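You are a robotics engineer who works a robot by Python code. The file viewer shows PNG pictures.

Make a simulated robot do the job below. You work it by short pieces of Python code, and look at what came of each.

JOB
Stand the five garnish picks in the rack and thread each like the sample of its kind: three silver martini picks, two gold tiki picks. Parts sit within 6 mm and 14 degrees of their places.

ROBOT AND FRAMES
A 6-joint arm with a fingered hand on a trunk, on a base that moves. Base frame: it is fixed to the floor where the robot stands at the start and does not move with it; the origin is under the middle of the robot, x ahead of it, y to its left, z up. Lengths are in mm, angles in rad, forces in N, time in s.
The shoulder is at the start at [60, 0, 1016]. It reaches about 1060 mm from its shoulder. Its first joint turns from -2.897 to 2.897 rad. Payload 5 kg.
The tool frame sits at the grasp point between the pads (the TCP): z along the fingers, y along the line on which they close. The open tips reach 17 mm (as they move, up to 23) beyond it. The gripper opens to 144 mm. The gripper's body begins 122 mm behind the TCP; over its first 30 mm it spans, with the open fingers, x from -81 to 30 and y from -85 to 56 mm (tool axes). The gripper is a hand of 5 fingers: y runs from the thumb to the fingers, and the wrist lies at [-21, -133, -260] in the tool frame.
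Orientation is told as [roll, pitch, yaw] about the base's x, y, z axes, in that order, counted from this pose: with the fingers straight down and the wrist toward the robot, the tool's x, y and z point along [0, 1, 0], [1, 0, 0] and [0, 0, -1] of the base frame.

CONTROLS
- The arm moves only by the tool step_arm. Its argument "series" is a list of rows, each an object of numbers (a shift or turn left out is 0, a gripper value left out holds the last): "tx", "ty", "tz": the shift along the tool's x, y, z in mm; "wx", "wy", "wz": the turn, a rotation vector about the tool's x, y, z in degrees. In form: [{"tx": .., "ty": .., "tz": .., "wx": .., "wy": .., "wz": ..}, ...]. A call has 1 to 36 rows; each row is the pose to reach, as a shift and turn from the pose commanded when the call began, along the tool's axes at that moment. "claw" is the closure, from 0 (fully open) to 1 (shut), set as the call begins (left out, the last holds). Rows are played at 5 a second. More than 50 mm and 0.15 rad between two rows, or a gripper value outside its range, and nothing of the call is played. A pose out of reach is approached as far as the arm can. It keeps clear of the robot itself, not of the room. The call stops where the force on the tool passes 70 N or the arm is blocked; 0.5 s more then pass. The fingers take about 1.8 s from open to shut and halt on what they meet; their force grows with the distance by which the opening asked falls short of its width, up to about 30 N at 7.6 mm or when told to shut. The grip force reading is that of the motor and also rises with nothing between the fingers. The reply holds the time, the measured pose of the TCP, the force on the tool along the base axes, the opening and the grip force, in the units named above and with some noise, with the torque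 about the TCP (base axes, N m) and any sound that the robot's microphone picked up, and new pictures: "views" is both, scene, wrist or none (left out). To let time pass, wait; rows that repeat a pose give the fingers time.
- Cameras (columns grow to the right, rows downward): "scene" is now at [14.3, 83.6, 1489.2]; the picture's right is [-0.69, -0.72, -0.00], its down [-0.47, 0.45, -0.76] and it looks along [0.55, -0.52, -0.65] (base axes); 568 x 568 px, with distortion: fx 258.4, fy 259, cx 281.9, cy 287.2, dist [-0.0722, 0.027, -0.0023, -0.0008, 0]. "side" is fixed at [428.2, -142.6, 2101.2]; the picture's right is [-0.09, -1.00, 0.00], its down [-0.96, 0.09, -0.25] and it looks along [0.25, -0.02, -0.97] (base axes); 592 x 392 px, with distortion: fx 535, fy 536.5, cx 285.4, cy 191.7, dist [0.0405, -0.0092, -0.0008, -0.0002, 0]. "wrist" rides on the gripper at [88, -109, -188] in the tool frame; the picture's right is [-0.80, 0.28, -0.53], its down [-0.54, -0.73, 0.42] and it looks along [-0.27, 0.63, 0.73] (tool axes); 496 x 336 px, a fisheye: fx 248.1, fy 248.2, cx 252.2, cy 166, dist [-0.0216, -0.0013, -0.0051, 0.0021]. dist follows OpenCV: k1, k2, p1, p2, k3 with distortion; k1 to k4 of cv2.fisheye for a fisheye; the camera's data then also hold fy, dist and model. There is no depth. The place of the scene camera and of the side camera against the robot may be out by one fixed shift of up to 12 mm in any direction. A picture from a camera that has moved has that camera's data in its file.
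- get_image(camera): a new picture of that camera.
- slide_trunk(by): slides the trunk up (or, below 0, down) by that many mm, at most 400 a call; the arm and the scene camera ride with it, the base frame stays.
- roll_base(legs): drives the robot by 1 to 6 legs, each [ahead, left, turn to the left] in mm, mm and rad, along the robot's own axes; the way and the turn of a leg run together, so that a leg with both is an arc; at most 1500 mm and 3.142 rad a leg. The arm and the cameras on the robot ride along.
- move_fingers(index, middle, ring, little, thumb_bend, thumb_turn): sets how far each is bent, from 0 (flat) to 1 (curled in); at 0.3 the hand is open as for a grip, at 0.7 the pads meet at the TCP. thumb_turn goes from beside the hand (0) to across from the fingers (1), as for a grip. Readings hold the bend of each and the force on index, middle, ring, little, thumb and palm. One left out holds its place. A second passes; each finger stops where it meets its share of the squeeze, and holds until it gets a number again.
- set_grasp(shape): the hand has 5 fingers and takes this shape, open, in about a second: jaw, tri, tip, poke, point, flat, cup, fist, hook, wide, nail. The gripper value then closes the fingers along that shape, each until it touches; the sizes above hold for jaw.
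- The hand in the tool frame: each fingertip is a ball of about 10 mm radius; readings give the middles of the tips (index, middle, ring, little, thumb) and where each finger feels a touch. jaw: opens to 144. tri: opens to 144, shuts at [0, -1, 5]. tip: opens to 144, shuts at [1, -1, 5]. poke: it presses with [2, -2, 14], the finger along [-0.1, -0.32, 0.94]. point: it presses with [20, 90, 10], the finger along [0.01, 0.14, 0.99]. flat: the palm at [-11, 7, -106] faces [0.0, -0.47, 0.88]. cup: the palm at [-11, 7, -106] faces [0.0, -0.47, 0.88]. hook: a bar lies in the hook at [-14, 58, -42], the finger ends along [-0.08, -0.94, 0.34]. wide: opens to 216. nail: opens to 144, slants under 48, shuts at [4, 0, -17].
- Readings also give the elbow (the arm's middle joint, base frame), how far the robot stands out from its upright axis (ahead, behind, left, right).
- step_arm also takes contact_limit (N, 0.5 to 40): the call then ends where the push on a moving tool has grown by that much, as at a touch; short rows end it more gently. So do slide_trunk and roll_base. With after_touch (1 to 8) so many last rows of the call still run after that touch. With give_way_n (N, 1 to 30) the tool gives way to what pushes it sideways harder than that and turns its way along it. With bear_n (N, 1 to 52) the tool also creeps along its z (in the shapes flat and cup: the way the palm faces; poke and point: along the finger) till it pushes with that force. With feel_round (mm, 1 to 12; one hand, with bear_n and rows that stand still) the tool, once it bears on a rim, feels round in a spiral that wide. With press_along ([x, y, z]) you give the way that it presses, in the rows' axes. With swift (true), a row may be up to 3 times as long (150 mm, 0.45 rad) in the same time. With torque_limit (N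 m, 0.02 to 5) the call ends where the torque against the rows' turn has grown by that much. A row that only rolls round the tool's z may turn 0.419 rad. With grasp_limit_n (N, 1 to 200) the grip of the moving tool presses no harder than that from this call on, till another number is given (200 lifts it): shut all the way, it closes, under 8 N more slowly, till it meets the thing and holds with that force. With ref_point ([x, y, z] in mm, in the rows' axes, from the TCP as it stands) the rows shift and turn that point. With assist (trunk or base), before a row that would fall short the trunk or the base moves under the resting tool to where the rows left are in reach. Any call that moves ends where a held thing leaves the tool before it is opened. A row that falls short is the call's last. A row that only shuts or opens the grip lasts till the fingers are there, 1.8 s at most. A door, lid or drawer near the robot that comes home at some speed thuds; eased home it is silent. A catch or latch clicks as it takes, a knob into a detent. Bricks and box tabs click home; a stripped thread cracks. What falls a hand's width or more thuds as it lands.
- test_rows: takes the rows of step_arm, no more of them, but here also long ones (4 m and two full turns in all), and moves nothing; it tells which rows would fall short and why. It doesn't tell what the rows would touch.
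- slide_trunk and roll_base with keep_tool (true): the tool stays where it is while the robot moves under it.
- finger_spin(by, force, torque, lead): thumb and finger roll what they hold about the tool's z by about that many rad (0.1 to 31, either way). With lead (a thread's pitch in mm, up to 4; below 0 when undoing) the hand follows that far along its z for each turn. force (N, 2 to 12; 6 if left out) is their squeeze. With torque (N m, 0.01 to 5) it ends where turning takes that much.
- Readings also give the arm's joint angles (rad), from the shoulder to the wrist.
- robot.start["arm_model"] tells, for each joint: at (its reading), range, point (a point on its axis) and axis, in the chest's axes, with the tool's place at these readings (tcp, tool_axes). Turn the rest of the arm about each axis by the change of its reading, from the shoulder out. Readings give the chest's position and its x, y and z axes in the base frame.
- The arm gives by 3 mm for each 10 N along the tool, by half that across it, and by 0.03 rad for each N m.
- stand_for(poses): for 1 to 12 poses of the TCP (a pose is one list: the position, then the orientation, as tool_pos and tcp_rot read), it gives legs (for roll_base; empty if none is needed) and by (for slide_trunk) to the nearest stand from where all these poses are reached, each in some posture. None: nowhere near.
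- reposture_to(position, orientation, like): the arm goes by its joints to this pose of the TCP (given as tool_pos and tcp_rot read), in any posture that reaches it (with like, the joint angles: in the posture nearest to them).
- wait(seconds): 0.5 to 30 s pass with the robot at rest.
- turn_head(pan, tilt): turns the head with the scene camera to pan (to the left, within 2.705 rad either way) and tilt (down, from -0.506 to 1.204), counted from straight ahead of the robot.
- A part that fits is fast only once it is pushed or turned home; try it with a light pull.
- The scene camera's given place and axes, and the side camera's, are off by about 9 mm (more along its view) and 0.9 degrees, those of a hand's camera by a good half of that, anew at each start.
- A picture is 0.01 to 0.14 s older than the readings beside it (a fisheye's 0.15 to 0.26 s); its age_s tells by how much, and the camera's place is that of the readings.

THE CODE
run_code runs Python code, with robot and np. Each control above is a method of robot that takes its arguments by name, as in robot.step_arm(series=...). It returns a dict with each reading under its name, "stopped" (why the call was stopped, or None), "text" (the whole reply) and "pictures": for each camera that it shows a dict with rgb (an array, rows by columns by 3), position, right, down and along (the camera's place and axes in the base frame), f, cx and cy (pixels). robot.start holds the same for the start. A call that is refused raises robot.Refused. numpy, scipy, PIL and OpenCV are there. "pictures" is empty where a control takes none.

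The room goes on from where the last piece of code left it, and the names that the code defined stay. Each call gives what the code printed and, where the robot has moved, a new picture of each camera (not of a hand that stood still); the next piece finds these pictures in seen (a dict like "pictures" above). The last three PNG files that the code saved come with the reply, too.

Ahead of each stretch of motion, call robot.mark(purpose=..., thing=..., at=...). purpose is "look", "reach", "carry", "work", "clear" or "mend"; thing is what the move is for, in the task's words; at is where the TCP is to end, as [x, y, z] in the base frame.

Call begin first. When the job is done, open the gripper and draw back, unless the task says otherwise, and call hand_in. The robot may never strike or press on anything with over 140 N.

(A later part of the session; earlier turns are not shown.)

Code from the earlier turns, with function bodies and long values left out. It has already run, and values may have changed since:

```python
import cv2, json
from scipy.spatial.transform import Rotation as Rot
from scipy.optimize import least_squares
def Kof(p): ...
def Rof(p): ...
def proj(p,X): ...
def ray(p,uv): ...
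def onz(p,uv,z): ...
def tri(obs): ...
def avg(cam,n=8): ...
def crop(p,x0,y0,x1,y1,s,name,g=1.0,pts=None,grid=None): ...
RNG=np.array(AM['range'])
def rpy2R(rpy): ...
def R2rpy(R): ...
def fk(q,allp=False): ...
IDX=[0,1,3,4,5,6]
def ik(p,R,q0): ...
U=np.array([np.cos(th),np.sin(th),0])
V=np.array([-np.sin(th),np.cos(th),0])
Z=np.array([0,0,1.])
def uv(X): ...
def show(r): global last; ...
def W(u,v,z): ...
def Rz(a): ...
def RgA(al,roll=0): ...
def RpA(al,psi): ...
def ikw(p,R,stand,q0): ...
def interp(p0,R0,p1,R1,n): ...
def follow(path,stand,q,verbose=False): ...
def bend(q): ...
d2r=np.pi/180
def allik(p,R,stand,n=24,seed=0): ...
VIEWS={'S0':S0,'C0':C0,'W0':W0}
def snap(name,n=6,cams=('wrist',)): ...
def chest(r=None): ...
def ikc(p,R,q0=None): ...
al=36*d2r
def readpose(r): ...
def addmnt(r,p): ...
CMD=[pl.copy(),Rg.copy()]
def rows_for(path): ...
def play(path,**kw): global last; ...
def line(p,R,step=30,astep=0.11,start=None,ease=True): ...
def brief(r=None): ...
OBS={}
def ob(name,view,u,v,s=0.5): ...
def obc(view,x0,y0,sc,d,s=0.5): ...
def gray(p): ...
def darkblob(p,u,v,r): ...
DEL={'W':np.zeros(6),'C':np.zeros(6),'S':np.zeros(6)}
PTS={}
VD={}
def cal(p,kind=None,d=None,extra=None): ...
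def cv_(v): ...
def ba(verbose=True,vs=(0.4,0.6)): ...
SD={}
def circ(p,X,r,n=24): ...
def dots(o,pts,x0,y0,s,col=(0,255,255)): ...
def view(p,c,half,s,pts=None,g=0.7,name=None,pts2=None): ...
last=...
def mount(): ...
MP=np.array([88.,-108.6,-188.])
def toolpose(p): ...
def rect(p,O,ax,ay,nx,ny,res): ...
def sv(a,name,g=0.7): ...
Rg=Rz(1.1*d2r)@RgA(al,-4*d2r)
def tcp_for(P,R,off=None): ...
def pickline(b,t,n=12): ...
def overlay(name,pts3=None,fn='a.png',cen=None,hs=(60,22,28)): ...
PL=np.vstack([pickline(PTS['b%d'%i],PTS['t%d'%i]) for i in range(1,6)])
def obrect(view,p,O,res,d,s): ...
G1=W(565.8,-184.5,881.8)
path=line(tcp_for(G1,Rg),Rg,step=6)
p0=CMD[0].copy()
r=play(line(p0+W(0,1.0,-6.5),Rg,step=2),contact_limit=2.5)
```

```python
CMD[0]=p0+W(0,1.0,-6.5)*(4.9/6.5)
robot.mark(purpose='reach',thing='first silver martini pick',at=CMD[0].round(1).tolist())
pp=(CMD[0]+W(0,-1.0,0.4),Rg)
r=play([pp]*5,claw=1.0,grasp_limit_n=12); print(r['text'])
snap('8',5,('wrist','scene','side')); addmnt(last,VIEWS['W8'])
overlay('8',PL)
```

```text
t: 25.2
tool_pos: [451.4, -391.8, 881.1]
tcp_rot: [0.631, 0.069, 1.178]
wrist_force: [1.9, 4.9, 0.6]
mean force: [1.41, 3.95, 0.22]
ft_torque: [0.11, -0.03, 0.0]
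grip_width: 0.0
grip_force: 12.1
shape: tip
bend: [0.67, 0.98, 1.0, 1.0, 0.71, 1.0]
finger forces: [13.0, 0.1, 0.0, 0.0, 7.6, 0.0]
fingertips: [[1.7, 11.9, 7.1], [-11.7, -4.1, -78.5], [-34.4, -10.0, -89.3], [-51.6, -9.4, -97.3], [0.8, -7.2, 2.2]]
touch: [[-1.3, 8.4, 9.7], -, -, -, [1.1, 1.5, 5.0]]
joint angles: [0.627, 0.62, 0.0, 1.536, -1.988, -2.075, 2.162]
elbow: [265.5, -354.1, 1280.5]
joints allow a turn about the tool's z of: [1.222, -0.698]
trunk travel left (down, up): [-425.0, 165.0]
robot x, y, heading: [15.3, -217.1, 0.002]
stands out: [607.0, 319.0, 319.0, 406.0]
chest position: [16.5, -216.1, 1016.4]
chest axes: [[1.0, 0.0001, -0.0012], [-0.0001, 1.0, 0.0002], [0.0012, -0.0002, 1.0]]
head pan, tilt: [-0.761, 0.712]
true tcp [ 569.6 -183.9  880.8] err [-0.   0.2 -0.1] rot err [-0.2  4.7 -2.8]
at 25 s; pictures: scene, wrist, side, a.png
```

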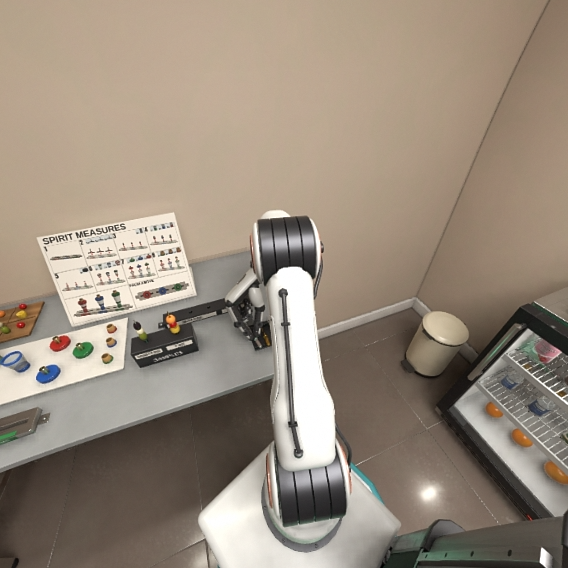

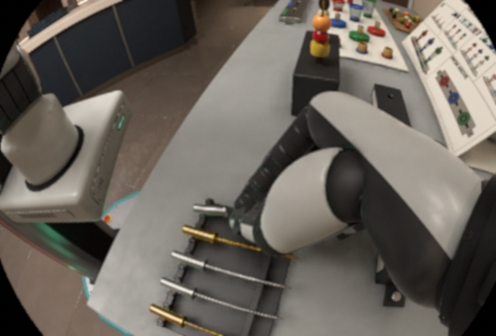

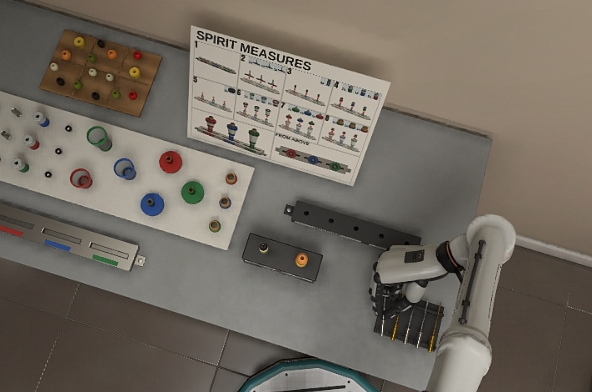

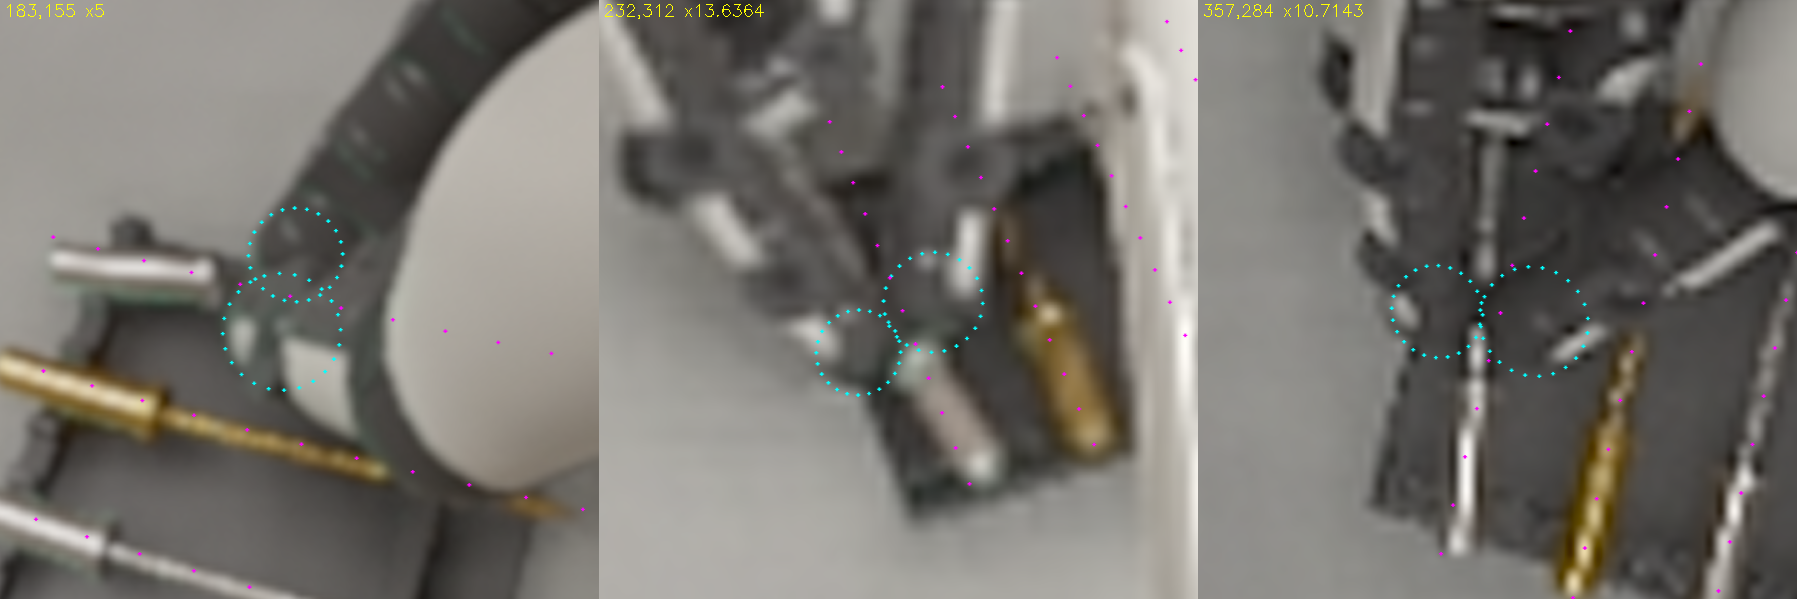

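```python
robot.mark(purpose='carry',thing='first silver martini pick',at=W(727,51,917).round(1).tolist())
p1=CMD[0].copy()
r=play([(p1+[0,0,z],Rg) for z in (3,8,16,28,42,55,62,65)]); print(r['text'])
snap('9',5,('wrist','scene','side')); addmnt(last,VIEWS['W9'])
overlay('9',None,hs=(60,30,36))
```

```text
t: 27.1
tool_pos: [449.7, -393.3, 947.1]
tcp_rot: [0.629, 0.072, 1.178]
wrist_force: [-0.1, 0.4, 1.3]
ft_torque: [0.01, -0.02, 0.02]
grip_width: 0.0
grip_force: 6.1
shape: tip
bend: [0.68, 1.0, 1.0, 1.0, 0.71, 1.0]
finger forces: [4.9, 0.1, 0.0, 0.1, 4.9, 0.1]
fingertips: [[2.0, 10.0, 5.9], [-11.7, -2.8, -81.7], [-36.0, -6.2, -92.7], [-52.8, -7.3, -97.9], [-0.3, -9.8, 4.2]]
touch: [[1.4, 2.4, 4.2], -, -, -, [1.1, -1.4, 5.7]]
joint angles: [0.627, 0.538, 0.0, 1.489, -1.876, -2.251, 2.325]
elbow: [248.7, -341.8, 1302.5]
joints allow a turn about the tool's z of: [1.047, -0.349]
trunk travel left (down, up): [-425.0, 165.0]
robot x, y, heading: [15.3, -217.2, 0.002]
stands out: [606.0, 319.0, 319.0, 410.0]
chest position: [16.3, -216.4, 1016.4]
chest axes: [[1.0, 0.0, -0.001], [0.0, 1.0, 0.0005], [0.001, -0.0005, 1.0]]
head pan, tilt: [-0.761, 0.712]
true tcp [ 569.8 -183.9  945.7] err [ 0.2  0.2 -0.2] rot err [-3.9  2.7 -4.6]
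at 27 s; pictures: scene, wrist, side, a.png
```

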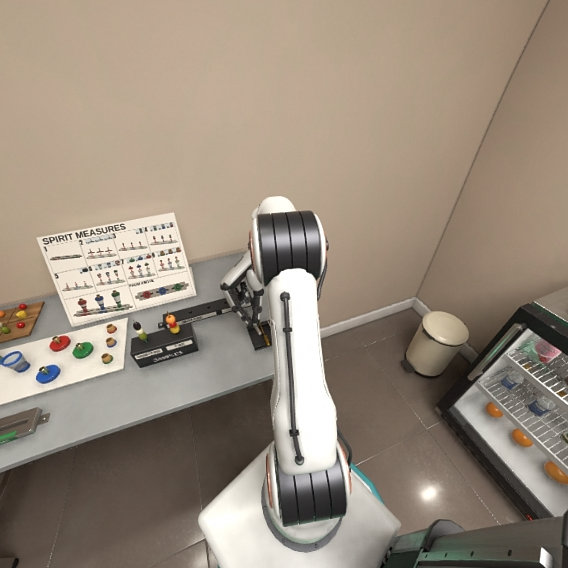

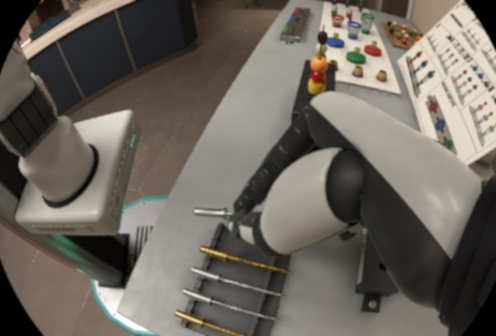

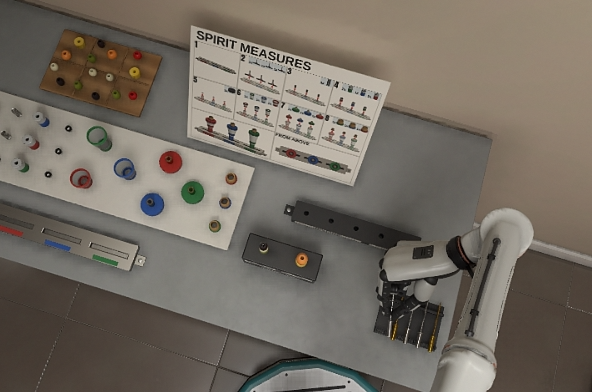

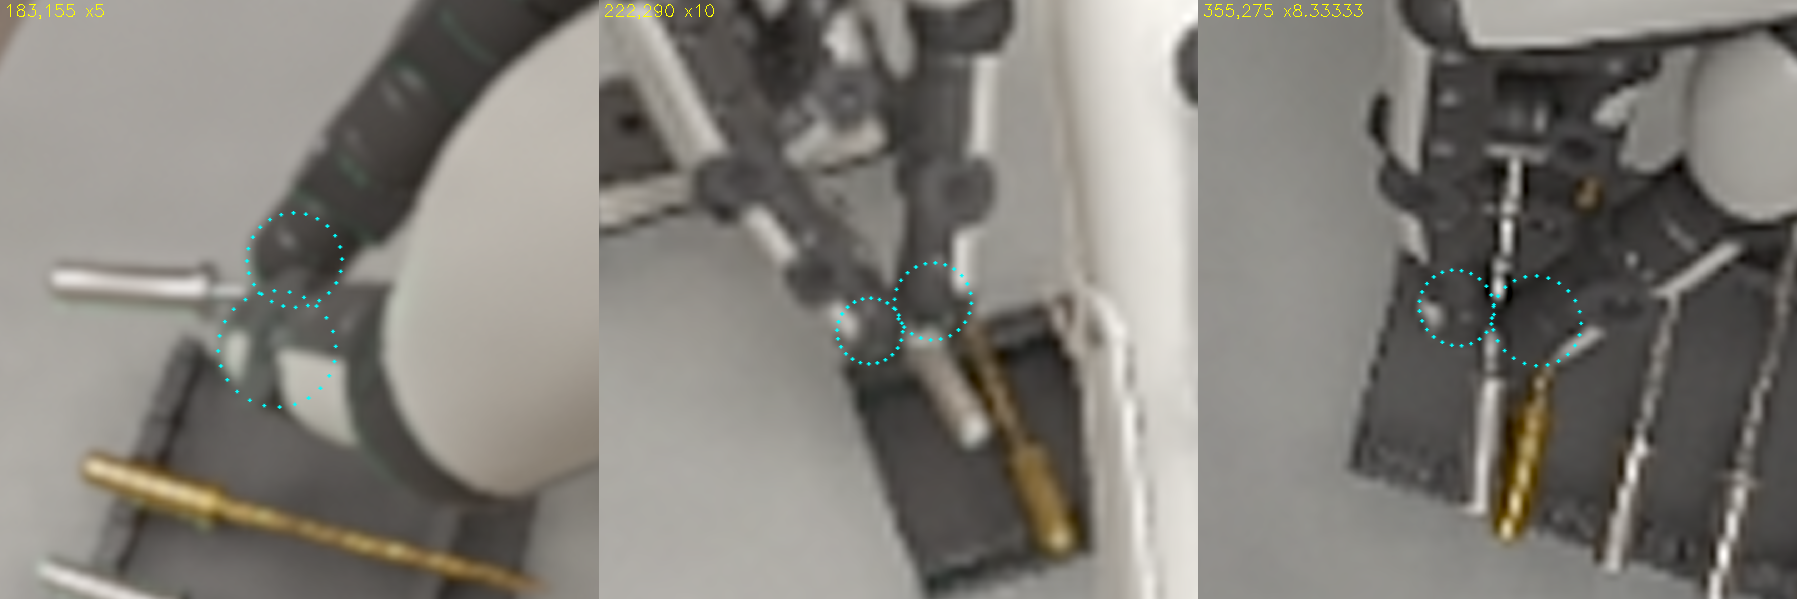

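```python
def fitpick(name,ends,online,prior=None,pinch=None,verbose=True):
    # ends: (cam,s,u,v,sigma) ; online: (cam,u,v,sigma) ; result in the tool frame
    tp,tR=toolpose(VIEWS['W'+name]); cams={k:cal(VIEWS[k+name]) for k in 'WCS' if k+name in VIEWS}
    b0,d0=prior if prior is not None else (np.array([40,0,33.]),np.array([-0.809,0,-0.588]))
    e1=np.cross(d0,[0,1,0]); e1/=np.linalg.norm(e1); e2=np.cross(d0,e1)
    def un(x):
        d=d0+x[3]/100*e1+x[4]/100*e2; return x[:3],d/np.linalg.norm(d)
    def f(x):
        b,d=un(x); B=tp+tR@b; D=tR@d; res=[]
        for k,s,u_,v_,sg in ends: res+=list((proj(cams[k],B+s*D)[0]-[u_,v_])/sg)
        for k,u_,v_,sg in online:
            p=cams[k]; n=np.cross(B-p['position'],D); n/=np.linalg.norm(n); res.append(ray(p,(u_,v_))[0]@n*p['f']/sg)
        if pinch is not None:
            w=pinch[0]-b; w=w-d*(w@d); res+=[w@e1/pinch[1],w@e2/pinch[2]]
        res+=list((b-b0)/30)+[x[3]/50,x[4]/50]
        return np.array(res)
    s=least_squares(f,np.r_[b0,0,0]); b,d=un(s.x)
    if verbose: print('butt',b,'dir',d.round(3),'res',s.fun[:-5].round(1),'sd',np.sqrt(np.diag(np.linalg.inv(s.jac.T@s.jac))).round(1))
    return b,d
def pinchpt(r=None):
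    ft=np.array((r or last)['fingertips']); return (ft[0]*11+ft[4]*9.3)/20.3
b,d=fitpick('9',[('W',0,193.0,211.0,0.5),('W',33.5,225,213,0.5),('C',0,259.6,333.0,0.5),('S',0,388.7,336.8,0.7),('S',33.5,390,320,0.7)],[('S',392.9,294.2,0.3),('S',391.3,309,0.3),('W',232,213.4,0.5)],pinch=(pinchpt(),2,1))
def pickpts(name,b,d):
    tp,tR=toolpose(VIEWS['W'+name]); return np.array([tp+tR@(b+d*s) for s in (0,11,22,33.5,50,65,80,95,112)])
overlay('9',pickpts('9',b,d),hs=(60,30,36))
def minrot(a,b_):
    ax=np.cross(a,b_); s=np.linalg.norm(ax); return Rot.from_rotvec(ax/max(s,1e-12)*np.arctan2(s,a@b_)).as_matrix()
def placepose(b,d,H,psi,h):
    R=RpA(al,psi*d2r); R=minrot(R@d,Z)@R; return H+[0,0,h]-R@b,R
def spline(keys,step=32,astep=0.1,start=None):
    # smooth path through key poses, eased at both ends
    from scipy.interpolate import PchipInterpolator,CubicSpline
    from scipy.spatial.transform import RotationSpline
    ks=[tuple(start or CMD)]+list(keys); Ps=np.array([k[0] for k in ks]); Rs=Rot.from_matrix([k[1] for k in ks])
    L=[max(np.linalg.norm(Ps[i+1]-Ps[i])/step,(Rs[i].inv()*Rs[i+1]).magnitude()/astep,1e-3) for i in range(len(ks)-1)]
    T=np.r_[0,np.cumsum(L)]; pi=PchipInterpolator(T,Ps); rv=PchipInterpolator(T,(Rs[0].inv()*Rs).as_rotvec())
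    for n in range(max(2,int(np.ceil(T[-1]))+2),200):
        s=np.arange(n+1)/n; a=min(0.3,2.0/n)
        vv=np.minimum(1,np.minimum((s[1:]-0.5/n)/a,(1-s[1:]+0.5/n)/a)); tt=np.cumsum(vv); tt=tt/tt[-1]*T[-1]
        out=[(pi(t),ks[0][1]@Rot.from_rotvec(rv(t)).as_matrix()) for t in tt]
        o=[ks[0]]+out
        if max(np.linalg.norm(o[i+1][0]-o[i][0]) for i in range(n))<min(49,step*1.3) and max(Rot.from_matrix(o[i][1].T@o[i+1][1]).magnitude() for i in range(n))<min(0.147,astep*1.3): return out
def check(path,b=None,d=None,every=2):
    q=np.array(last['joint angles']); c,Rb=chest(); worst=0; qs=[]
    for i,(p,R) in enumerate(path):
        q,e=ikc(p,R,q); worst=max(worst,e); qs.append(q)
        if b is not None and (i%every==0 or i==len(path)-1): print(i,'tcp',uv(p)[0].round(0),'butt',uv(p+R@b)[0].round(0),'cam',uv(p+R@MP)[0].round(0),'wrist',uv(p+R@[-21,-133,-260])[0].round(0),q[IDX].round(2))
    qs=np.array(qs); print('rows',len(path),'ik worst',round(worst,2),'margin',np.minimum(qs-RNG[:,0],RNG[:,1]-qs)[:,IDX].min(0).round(2))
H={i:PTS['h%d'%i].copy() for i in range(1,6)}
for i in H: H[i][2]=888.0
pe,Re=placepose(b,d,H[1],50,18)
path=spline([(pe+W(-15,-15,25),Re),(pe,Re)])
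check(path,b,d)
print(robot.test_rows(series=rows_for(path))['text'])
```

```text
butt [38.41 -7.15 34.36] dir [-0.74  0.15 -0.65] res [ 0.  -0.3 -0.3  0.3 -0.1  0.5 -0.3 -0.8  0.2 -0.3  0.5  0.2 -0.4 -1.4 -0.7] sd [0.5 0.5 0.9 2.5 1.1]
true tcp [ 569.8 -183.9  945.7] err [ 0.2  0.2 -0.2] rot err [-3.9  2.7 -4.6]
0 tcp [ 570. -182.  947.] butt [ 519. -191.  941.] cam [ 607. -278. 1157.] wrist [ 738. -299. 1156.] [ 0.63  0.53  1.5  -1.88 -2.24  2.28]
2 tcp [ 575. -167.  955.] butt [ 527. -179.  938.] cam [ 584. -285. 1157.] wrist [ 715. -295. 1178.] [ 0.63  0.44  1.57 -1.87 -2.15  2.03]
4 tcp [ 582. -149.  962.] butt [ 539. -163.  936.] cam [ 566. -291. 1148.] wrist [ 691. -293. 1192.] [ 0.64  0.37  1.65 -1.84 -2.08  1.78]
6 tcp [ 590. -132.  968.] butt [ 554. -145.  933.] cam [ 557. -294. 1133.] wrist [ 673. -292. 1198.] [ 0.64  0.31  1.71 -1.8  -2.03  1.54]
8 tcp [ 600. -113.  972.] butt [ 571. -126.  931.] cam [ 556. -293. 1115.] wrist [ 661. -291. 1197.] [ 0.65  0.28  1.75 -1.75 -1.99  1.34]
10 tcp [612. -95. 976.] butt [ 589. -105.  931.] cam [ 561. -289. 1096.] wrist [ 654. -288. 1192.] [ 0.64  0.27  1.78 -1.7  -1.96  1.16]
12 tcp [624. -76. 979.] butt [607. -84. 930.] cam [ 572. -282. 1078.] wrist [ 653. -283. 1184.] [ 0.64  0.27  1.8  -1.64 -1.94  1.  ]
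14 tcp [638. -57. 981.] butt [626. -63. 930.] cam [ 587. -271. 1062.] wrist [ 657. -275. 1175.] [ 0.62  0.29  1.8  -1.6  -1.93  0.87]
16 tcp [652. -38. 982.] butt [645. -41. 930.] cam [ 604. -257. 1048.] wrist [ 665. -265. 1166.] [ 0.6   0.31  1.79 -1.56 -1.91  0.76]
18 tcp [667. -19. 983.] butt [663. -20. 931.] cam [ 622. -242. 1037.] wrist [ 676. -253. 1158.] [ 0.57  0.34  1.77 -1.52 -1.9   0.69]
20 tcp [683.   1. 983.] butt [681.   1. 931.] cam [ 640. -225. 1029.] wrist [ 689. -238. 1152.] [ 0.54  0.38  1.74 -1.5  -1.88  0.64]
22 tcp [700.  20. 983.] butt [699.  21. 931.] cam [ 658. -207. 1025.] wrist [ 704. -221. 1149.] [ 0.5   0.41  1.69 -1.48 -1.86  0.62]
24 tcp [717.  40. 979.] butt [717.  41. 927.] cam [ 676. -187. 1019.] wrist [ 721. -202. 1144.] [ 0.47  0.46  1.64 -1.47 -1.83  0.62]
26 tcp [727.  50. 958.] butt [727.  51. 906.] cam [ 687. -177.  998.] wrist [ 732. -192. 1123.] [ 0.45  0.51  1.61 -1.48 -1.79  0.59]
rows 27 ik worst 0.0 margin [2.22 1.53 0.76 0.98 0.62 0.72]
every row is in reach
fingertips at the last pose, as now bent (base frame): [[686.0, -231.0, 955.0], [645.0, -277.0, 1020.0], [656.0, -280.0, 1044.0], [663.0, -281.0, 1061.0], [695.0, -249.0, 954.0]]
at 27 s; pictures: scene, wrist, side, a.png
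```

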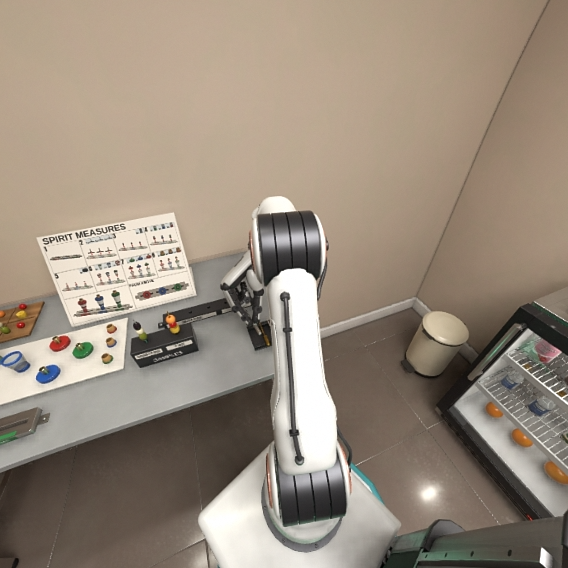

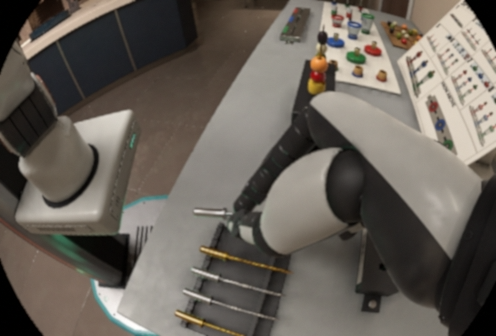

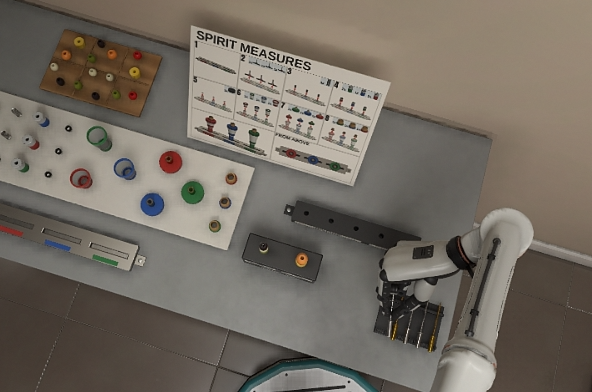

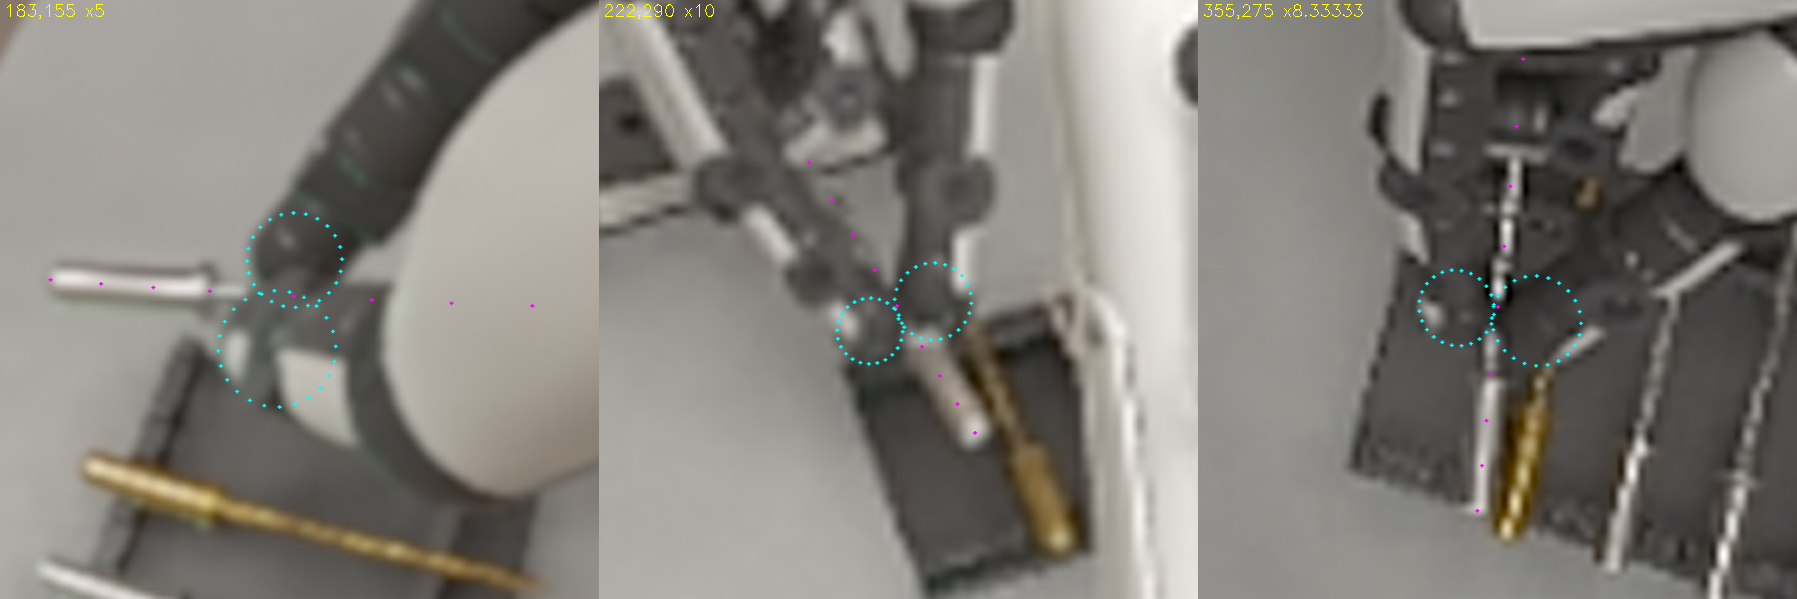

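```python
def seg(a,b_,r,n=6): return [(np.array(a)+(np.array(b_)-np.array(a))*s,r) for s in np.linspace(0,1,n)]
def handmodel(g=0):
    S=[]
    S+=seg((1,10+g,5),(2,27+g*.9,-9),10,3)+seg((2,27+g*.9,-9),(4,42+g*.7,-45),12,4)+seg((4,42+g*.7,-45),(8,42,-115),14,6)
    for x,zz in ((-15,0),(-40,-5),(-65,-14)):
        S+=seg((x,42,-115+zz),(x,28,-52+zz),14,5)+seg((x,28,-52+zz),(x,-5,-50+zz),13,3)+seg((x,-5,-50+zz),(x,-8,-80+zz),12,3)
    S+=seg((0,-11-g,4),(2,-25-g*.9,-22),13,3)+seg((2,-25-g*.9,-22),(5,-42-g*.6,-65),15,4)+seg((5,-42-g*.6,-65),(5,-50,-140),26,5)
    for x in (8,-25,-58): S+=seg((x,32,-122),(x*.7-6,-60,-180),25,7)
    S+=seg((-21,-65,-175),(-21,-133,-260),50,5)+[(np.array([-21,-133,-260.]),70),(MP,25)]
    return np.array([s[0] for s in S],float),np.array([s[1] for s in S],float)
CAPS={'tiki':(W(608.6,28.5,925),W(608.6,28.5,1003),14),'tikitip':(W(608.6,28.5,1000),W(608.6,28.5,1030),3),'mart':(W(608,111.7,925),W(608,111.7,1012),11),'marttip':(W(608,111.7,1000),W(608,111.7,1030),3),
      'cupG':(W(745,575,865),W(745,575,925),32),'cupB':(W(700,480,865),W(700,480,905),28),'cupR':(W(635,560,865),W(635,560,900),28)}
BOXES={'block':((575,-20,860),(640,160,934)),'rack':((705,-215,860),(752,80,888.5)),'table':((430,-335,800),(1055,1000,866)),'wall':((1075,-2000,0),(1200,2000,2500))}
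CARD=(PTS['cBR'],PTS['cBL']-PTS['cBR'],PTS['cTR']-PTS['cBR'])
def clear(p,R,g=0,extra=None,skip=()):
    S,rr=handmodel(g)
    if extra is not None: S=np.vstack([S,extra[0]]); rr=np.r_[rr,extra[1]]
    X=p+S@R.T; out={}
    for k,(a,b_,r_) in CAPS.items():
        t=np.clip((X-a)@(b_-a)/((b_-a)@(b_-a)),0,1); out[k]=(np.linalg.norm(X-a-t[:,None]*(b_-a),axis=1)-rr-r_).min()
    Y=uv(X)
    for k,(lo,hi) in BOXES.items(): out[k]=(np.linalg.norm(np.maximum(0,np.maximum(np.array(lo)-Y,Y-np.array(hi))),axis=1)-rr).min()
    o,e1,e2=CARD; s=np.clip((X-o)@e1/(e1@e1),0,1); t=np.clip((X-o)@e2/(e2@e2),0,1); out['card']=(np.linalg.norm(X-o-s[:,None]*e1-t[:,None]*e2,axis=1)-rr).min()
    return {k:v for k,v in out.items() if k not in skip}
def pathclear(path,g=0,extra=None,skip=(),lim=60):
    cs=[clear(p,R,g,extra,skip) for p,R in path]
    o={k:(round(min(c[k] for c in cs)),int(np.argmin([c[k] for c in cs]))) for k in cs[0]}
    print('clearance',{k:v for k,v in o.items() if v[0]<lim}); return o
def pickspheres(b,d): return np.array([b+d*s for s in np.linspace(4,112,12)]),np.full(12,4.)
for psi in (50,60,70,80):
    pe,Re=placepose(b,d,H[1],psi,-15); print(psi,ikc(pe,Re,np.array([.45,.5,0,1.6,-1.5,-1.8,.6]))); pathclear([(pe,Re)],15)
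pe,Re=placepose(b,d,H[1],68,14)
Rm=interp(CMD[0],CMD[1],pe,Re,10)[7][1]
path=spline([(W(705,-85,988),Rm),(pe+W(0,-12,20),Re),(pe,Re)],step=36,astep=0.11)
check(path,b,d,3); pathclear(path,0,pickspheres(b,d))
crop(VIEWS['C9'],120,280,220,380,8,'a.png',pts=proj(cal(VIEWS['C9']),[W(u_,v_,z) for u_ in (575,640) for v_ in (-20,160) for z in (866,934)]+[W(608.6,28.5,1030),W(608,111.7,1030)]))
```

```text
50 (array([ 0.45,  0.55,  0.  ,  1.63, -1.49, -1.75,  0.51]), np.float64(1.3877643343081655e-12))
clearance {'tiki': (16, 0), 'tikitip': (28, 0), 'mart': (58, 0), 'block': (23, 0), 'rack': (17, 0), 'table': (39, 0)}
60 (array([ 0.44,  0.66,  0.  ,  1.46, -1.48, -1.96,  0.61]), np.float64(8.04718095896371e-12))
clearance {'tiki': (27, 0), 'tikitip': (40, 0), 'block': (24, 0), 'rack': (17, 0), 'table': (39, 0)}
70 (array([ 0.42,  0.78,  0.  ,  1.27, -1.42, -2.2 ,  0.73]), np.float64(1.0484332488666158e-12))
clearance {'tiki': (33, 0), 'tikitip': (51, 0), 'block': (25, 0), 'rack': (17, 0), 'table': (39, 0)}
80 (array([ 0.39,  0.9 ,  0.  ,  1.05, -1.28, -2.49,  0.93]), np.float64(1.6080780219601785e-12))
clearance {'tiki': (38, 0), 'tikitip': (59, 0), 'block': (29, 0), 'rack': (17, 0), 'table': (39, 0)}
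0 tcp [ 571. -183.  948.] butt [ 520. -193.  942.] cam [ 610. -280. 1158.] wrist [ 741. -300. 1156.] [ 0.63  0.54  1.49 -1.87 -2.26  2.3 ]
3 tcp [ 591. -173.  967.] butt [ 545. -187.  949.] cam [ 606. -301. 1163.] wrist [ 737. -303. 1184.] [ 0.64  0.5   1.47 -1.77 -2.29  2.07]
6 tcp [ 619. -156.  979.] butt [ 580. -172.  950.] cam [ 618. -316. 1150.] wrist [ 741. -306. 1199.] [ 0.64  0.5   1.43 -1.67 -2.33  1.82]
9 tcp [ 651. -132.  986.] butt [ 621. -148.  946.] cam [ 645. -321. 1124.] wrist [ 753. -304. 1199.] [ 0.63  0.53  1.38 -1.56 -2.36  1.58]
12 tcp [ 686. -103.  988.] butt [ 667. -115.  941.] cam [ 685. -314. 1090.] wrist [ 773. -298. 1188.] [ 0.61  0.6   1.31 -1.45 -2.4   1.35]
15 tcp [718. -47. 986.] butt [711. -52. 935.] cam [ 735. -272. 1049.] wrist [ 798. -265. 1166.] [ 0.56  0.67  1.25 -1.35 -2.4   1.08]
18 tcp [728.  46. 963.] butt [727.  47. 911.] cam [ 759. -182. 1003.] wrist [ 807. -183. 1128.] [ 0.43  0.71  1.28 -1.39 -2.22  0.8 ]
19 tcp [728.  50. 954.] butt [727.  51. 902.] cam [ 759. -178.  994.] wrist [ 806. -179. 1119.] [ 0.42  0.72  1.29 -1.4  -2.2   0.78]
rows 20 ik worst 0.0 margin [2.22 1.34 1.08 0.99 0.43 0.7 ]
clearance {'tiki': (39, 19), 'tikitip': (50, 19), 'block': (52, 19), 'rack': (13, 19), 'table': (36, 19)}
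at 27 s; pictures: a.png
```

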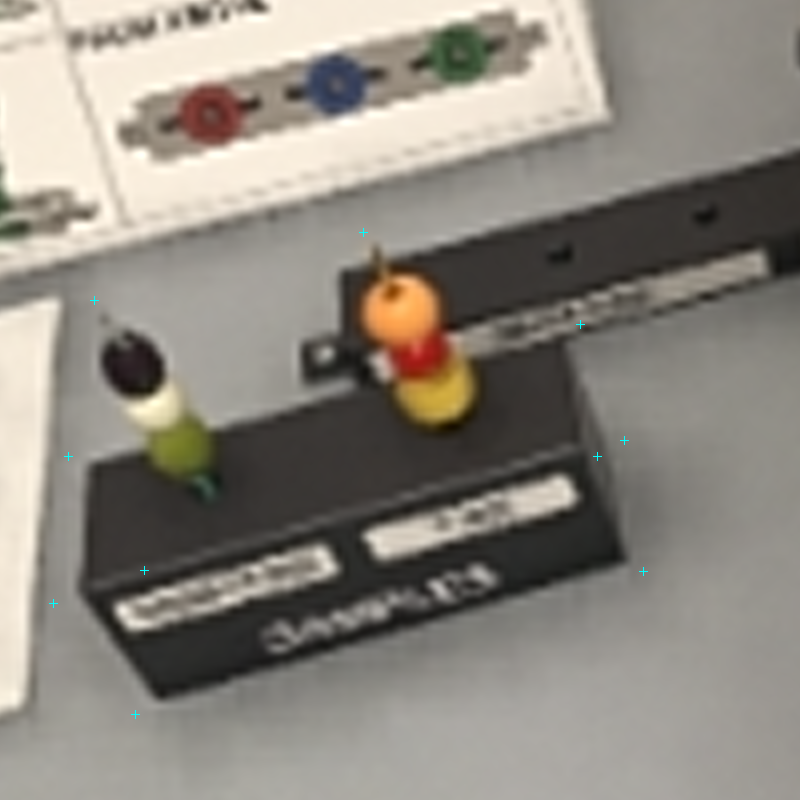

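```python
pe,Re=placepose(b,d,H[1],60,14)
Rm=interp(CMD[0],CMD[1],pe,Re,10)[7][1]
path=spline([(W(705,-85,988),Rm),(pe+W(0,-12,20),Re),(pe,Re)],step=32,astep=0.1)
pathclear(path,0,pickspheres(b,d)); check(path)
r=play(path+[path[-1]]); brief()
snap('10',6,('wrist','scene','side')); addmnt(last,VIEWS['W10'])
HP=np.array([H[i] for i in H])
tp,tR=toolpose(VIEWS['W10'])
overlay('10',np.vstack([pickpts('10',b,d),HP]),cen=tp+tR@(b+d*20),hs=(60,30,36))
```

```text
clearance {'tiki': (32, 20), 'tikitip': (42, 20), 'block': (50, 20), 'rack': (13, 20), 'table': (36, 20)}
rows 21 ik worst 0.0 margin [2.22 1.43 1.08 0.99 0.61 0.71]
t 32.0 uvz [728.3  50.6 954.9] cmd [727.6  50.2 954. ] F [0.4, -0.2, -0.2] w 0.0 gf 5.4 ff [4.8, 0.0, 0.1, 0.0, 4.7, 0.1] idx [2.0, 10.0, 5.9] thb [1.6, -9.9, 3.9] stop None
true tcp [729.4  51.3 953.6] err [ 1.8  1.1 -0.4] rot err [-2.8  4.  -3.7]
at 32 s; pictures: scene, wrist, side, a.png
```

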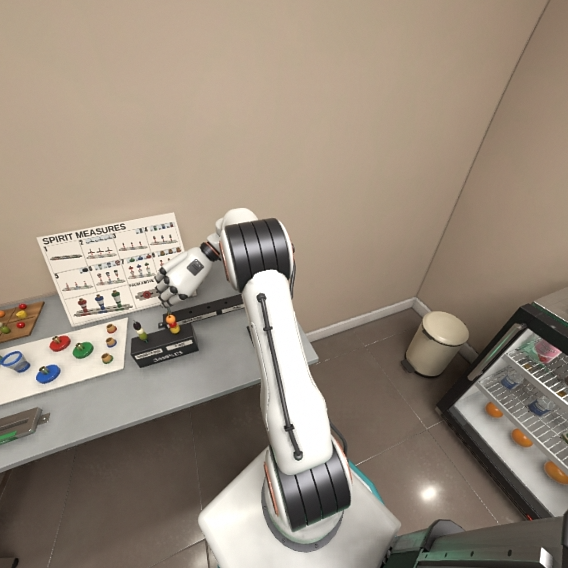

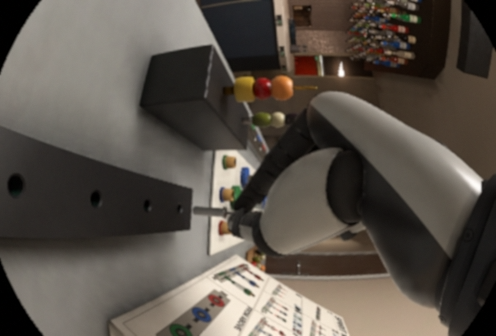

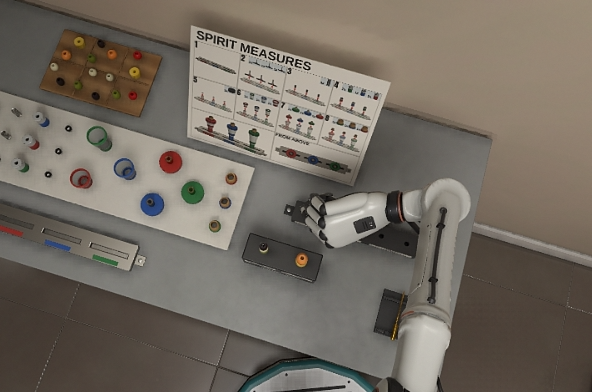

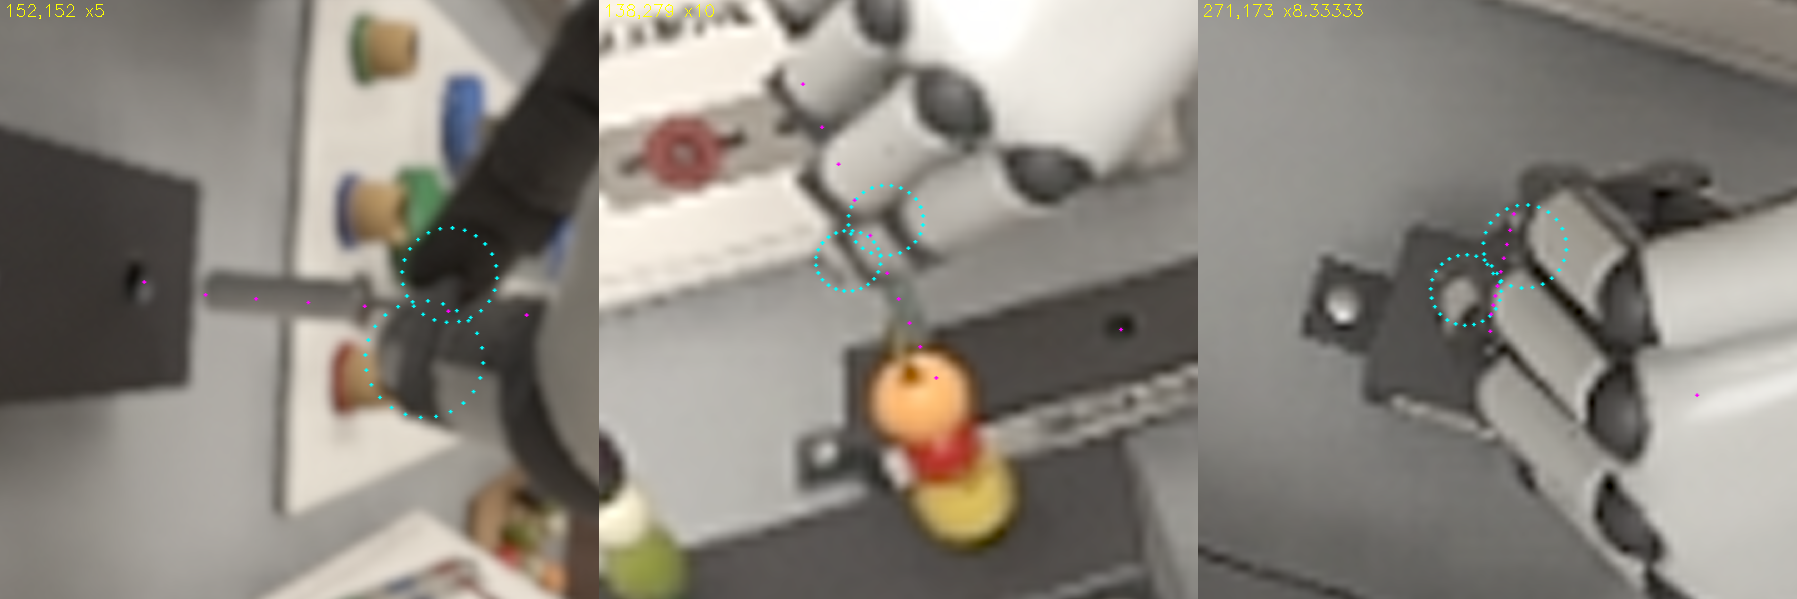

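```python
p=cal(VIEWS['W10'])
a=np.hstack([rect(p,H[i]-15*U+15*V,U,-V,300,300,0.1) for i in (1,2,3,4)])
for i in range(4):
    cv2.circle(a,(150+300*i,150),47,(0,120,120),1)
sv(a,'a.png',0.45)
crop(VIEWS['W10'],170,190,240,232,16,'b.png',0.6)
crop(VIEWS['W10'],200,60,340,150,8,'c.png',0.7)
```

```text
at 32 s; pictures: a.png, b.png, c.png
```

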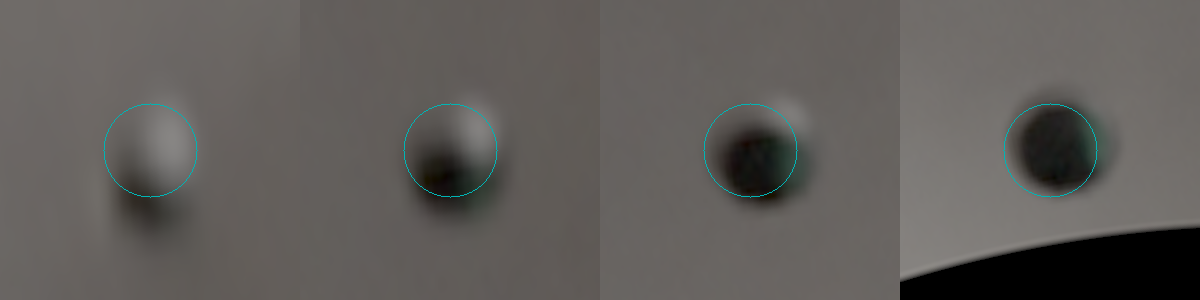

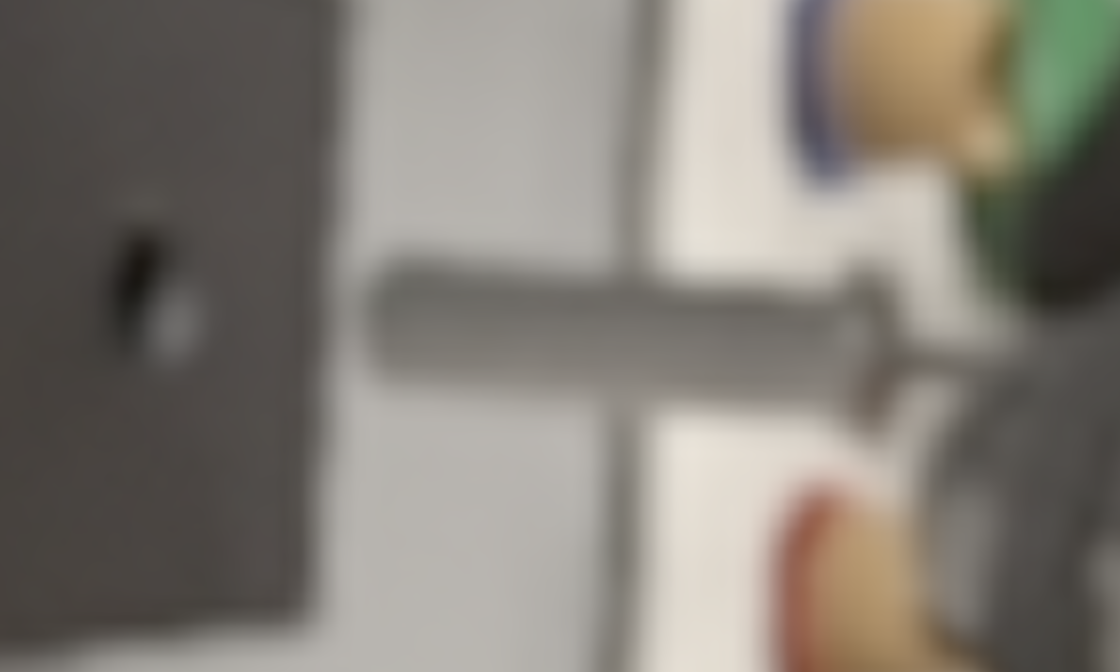

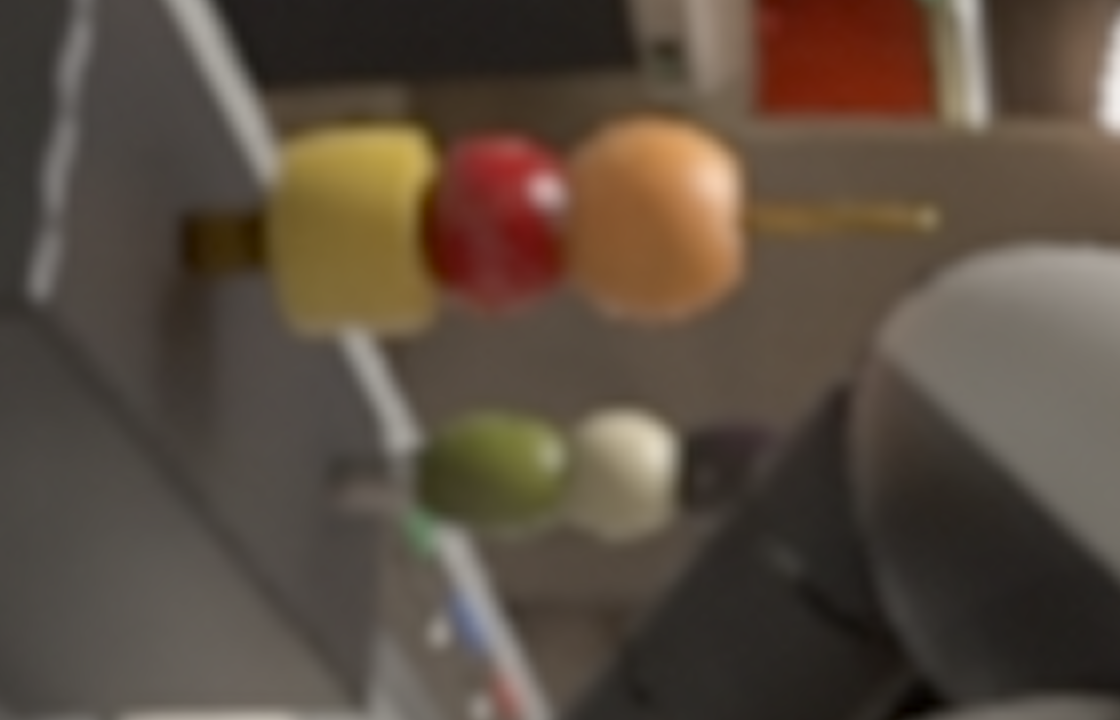

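```python
p=cal(VIEWS['W10'])
for i,(x,y) in zip((1,2,3,4),[(155,158),(157,155),(162,155),(161,145)]):
    ob('h%d'%i,'W10',*proj(p,H[i]+(x-150)*0.1*U-(y-150)*0.1*V)[0],0.35)
obc('W10',200,60,8,{'O_s':(652,220)},0.5)
pc=cal(VIEWS['C10'])
for n in ('dR',): OBS[n]['C10']=(138+(683-599)/10,279+153/10,0.4)
ob('h2','C10',*darkblob(pc,190,311.8,2.6),0.3); ob('h3','C10',*darkblob(pc,208.1,306.9,2.6),0.3); OBS['O_s']['C10']=OBS['O_s']['C1']
ba(vs=(0.7,1.5),verbose=False); print(DEL,VD['W10'])
for n in ['h1','h2','h3','h4','h5']: print(n,uv(PTS[n])[0].round(1),SD[n].round(1))
pc=cv_('C10'); pw=cv_('W10')
view(pc,(168,309),12,40,pts2=proj(pc,np.vstack([pickpts('10',b,d),PTS['h1']])),name='a.png')
view(pw,(195,210),40,14,pts=proj(pw,PTS['h1']+np.outer(np.arange(0,60,5),Z)),name='b.png');
```

```text
{'W': array([ 9.25,  4.45, -1.68,  6.61, -1.57,  5.24]), 'C': array([  2.4 ,  -0.41, -15.72,  -3.37, -18.29,  12.19]), 'S': array([ 7.67, -0.62,  3.04,  3.77, 14.13, -7.22])} [ 0.42 -0.33 -0.36  0.22  0.21  0.7 ]
h1 [727.3  51.2 887.6] [0.8 1.  0.9]
h2 [728.2  -8.5 887.8] [0.7 0.9 0.9]
h3 [728.8 -68.3 887.7] [0.7 0.8 0.9]
h4 [ 730.1 -127.9  888.1] [0.6 0.7 1.1]
h5 [ 731.  -187.6  888.5] [0.7 0.7 1.1]
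at 32 s; pictures: a.png, b.png
```

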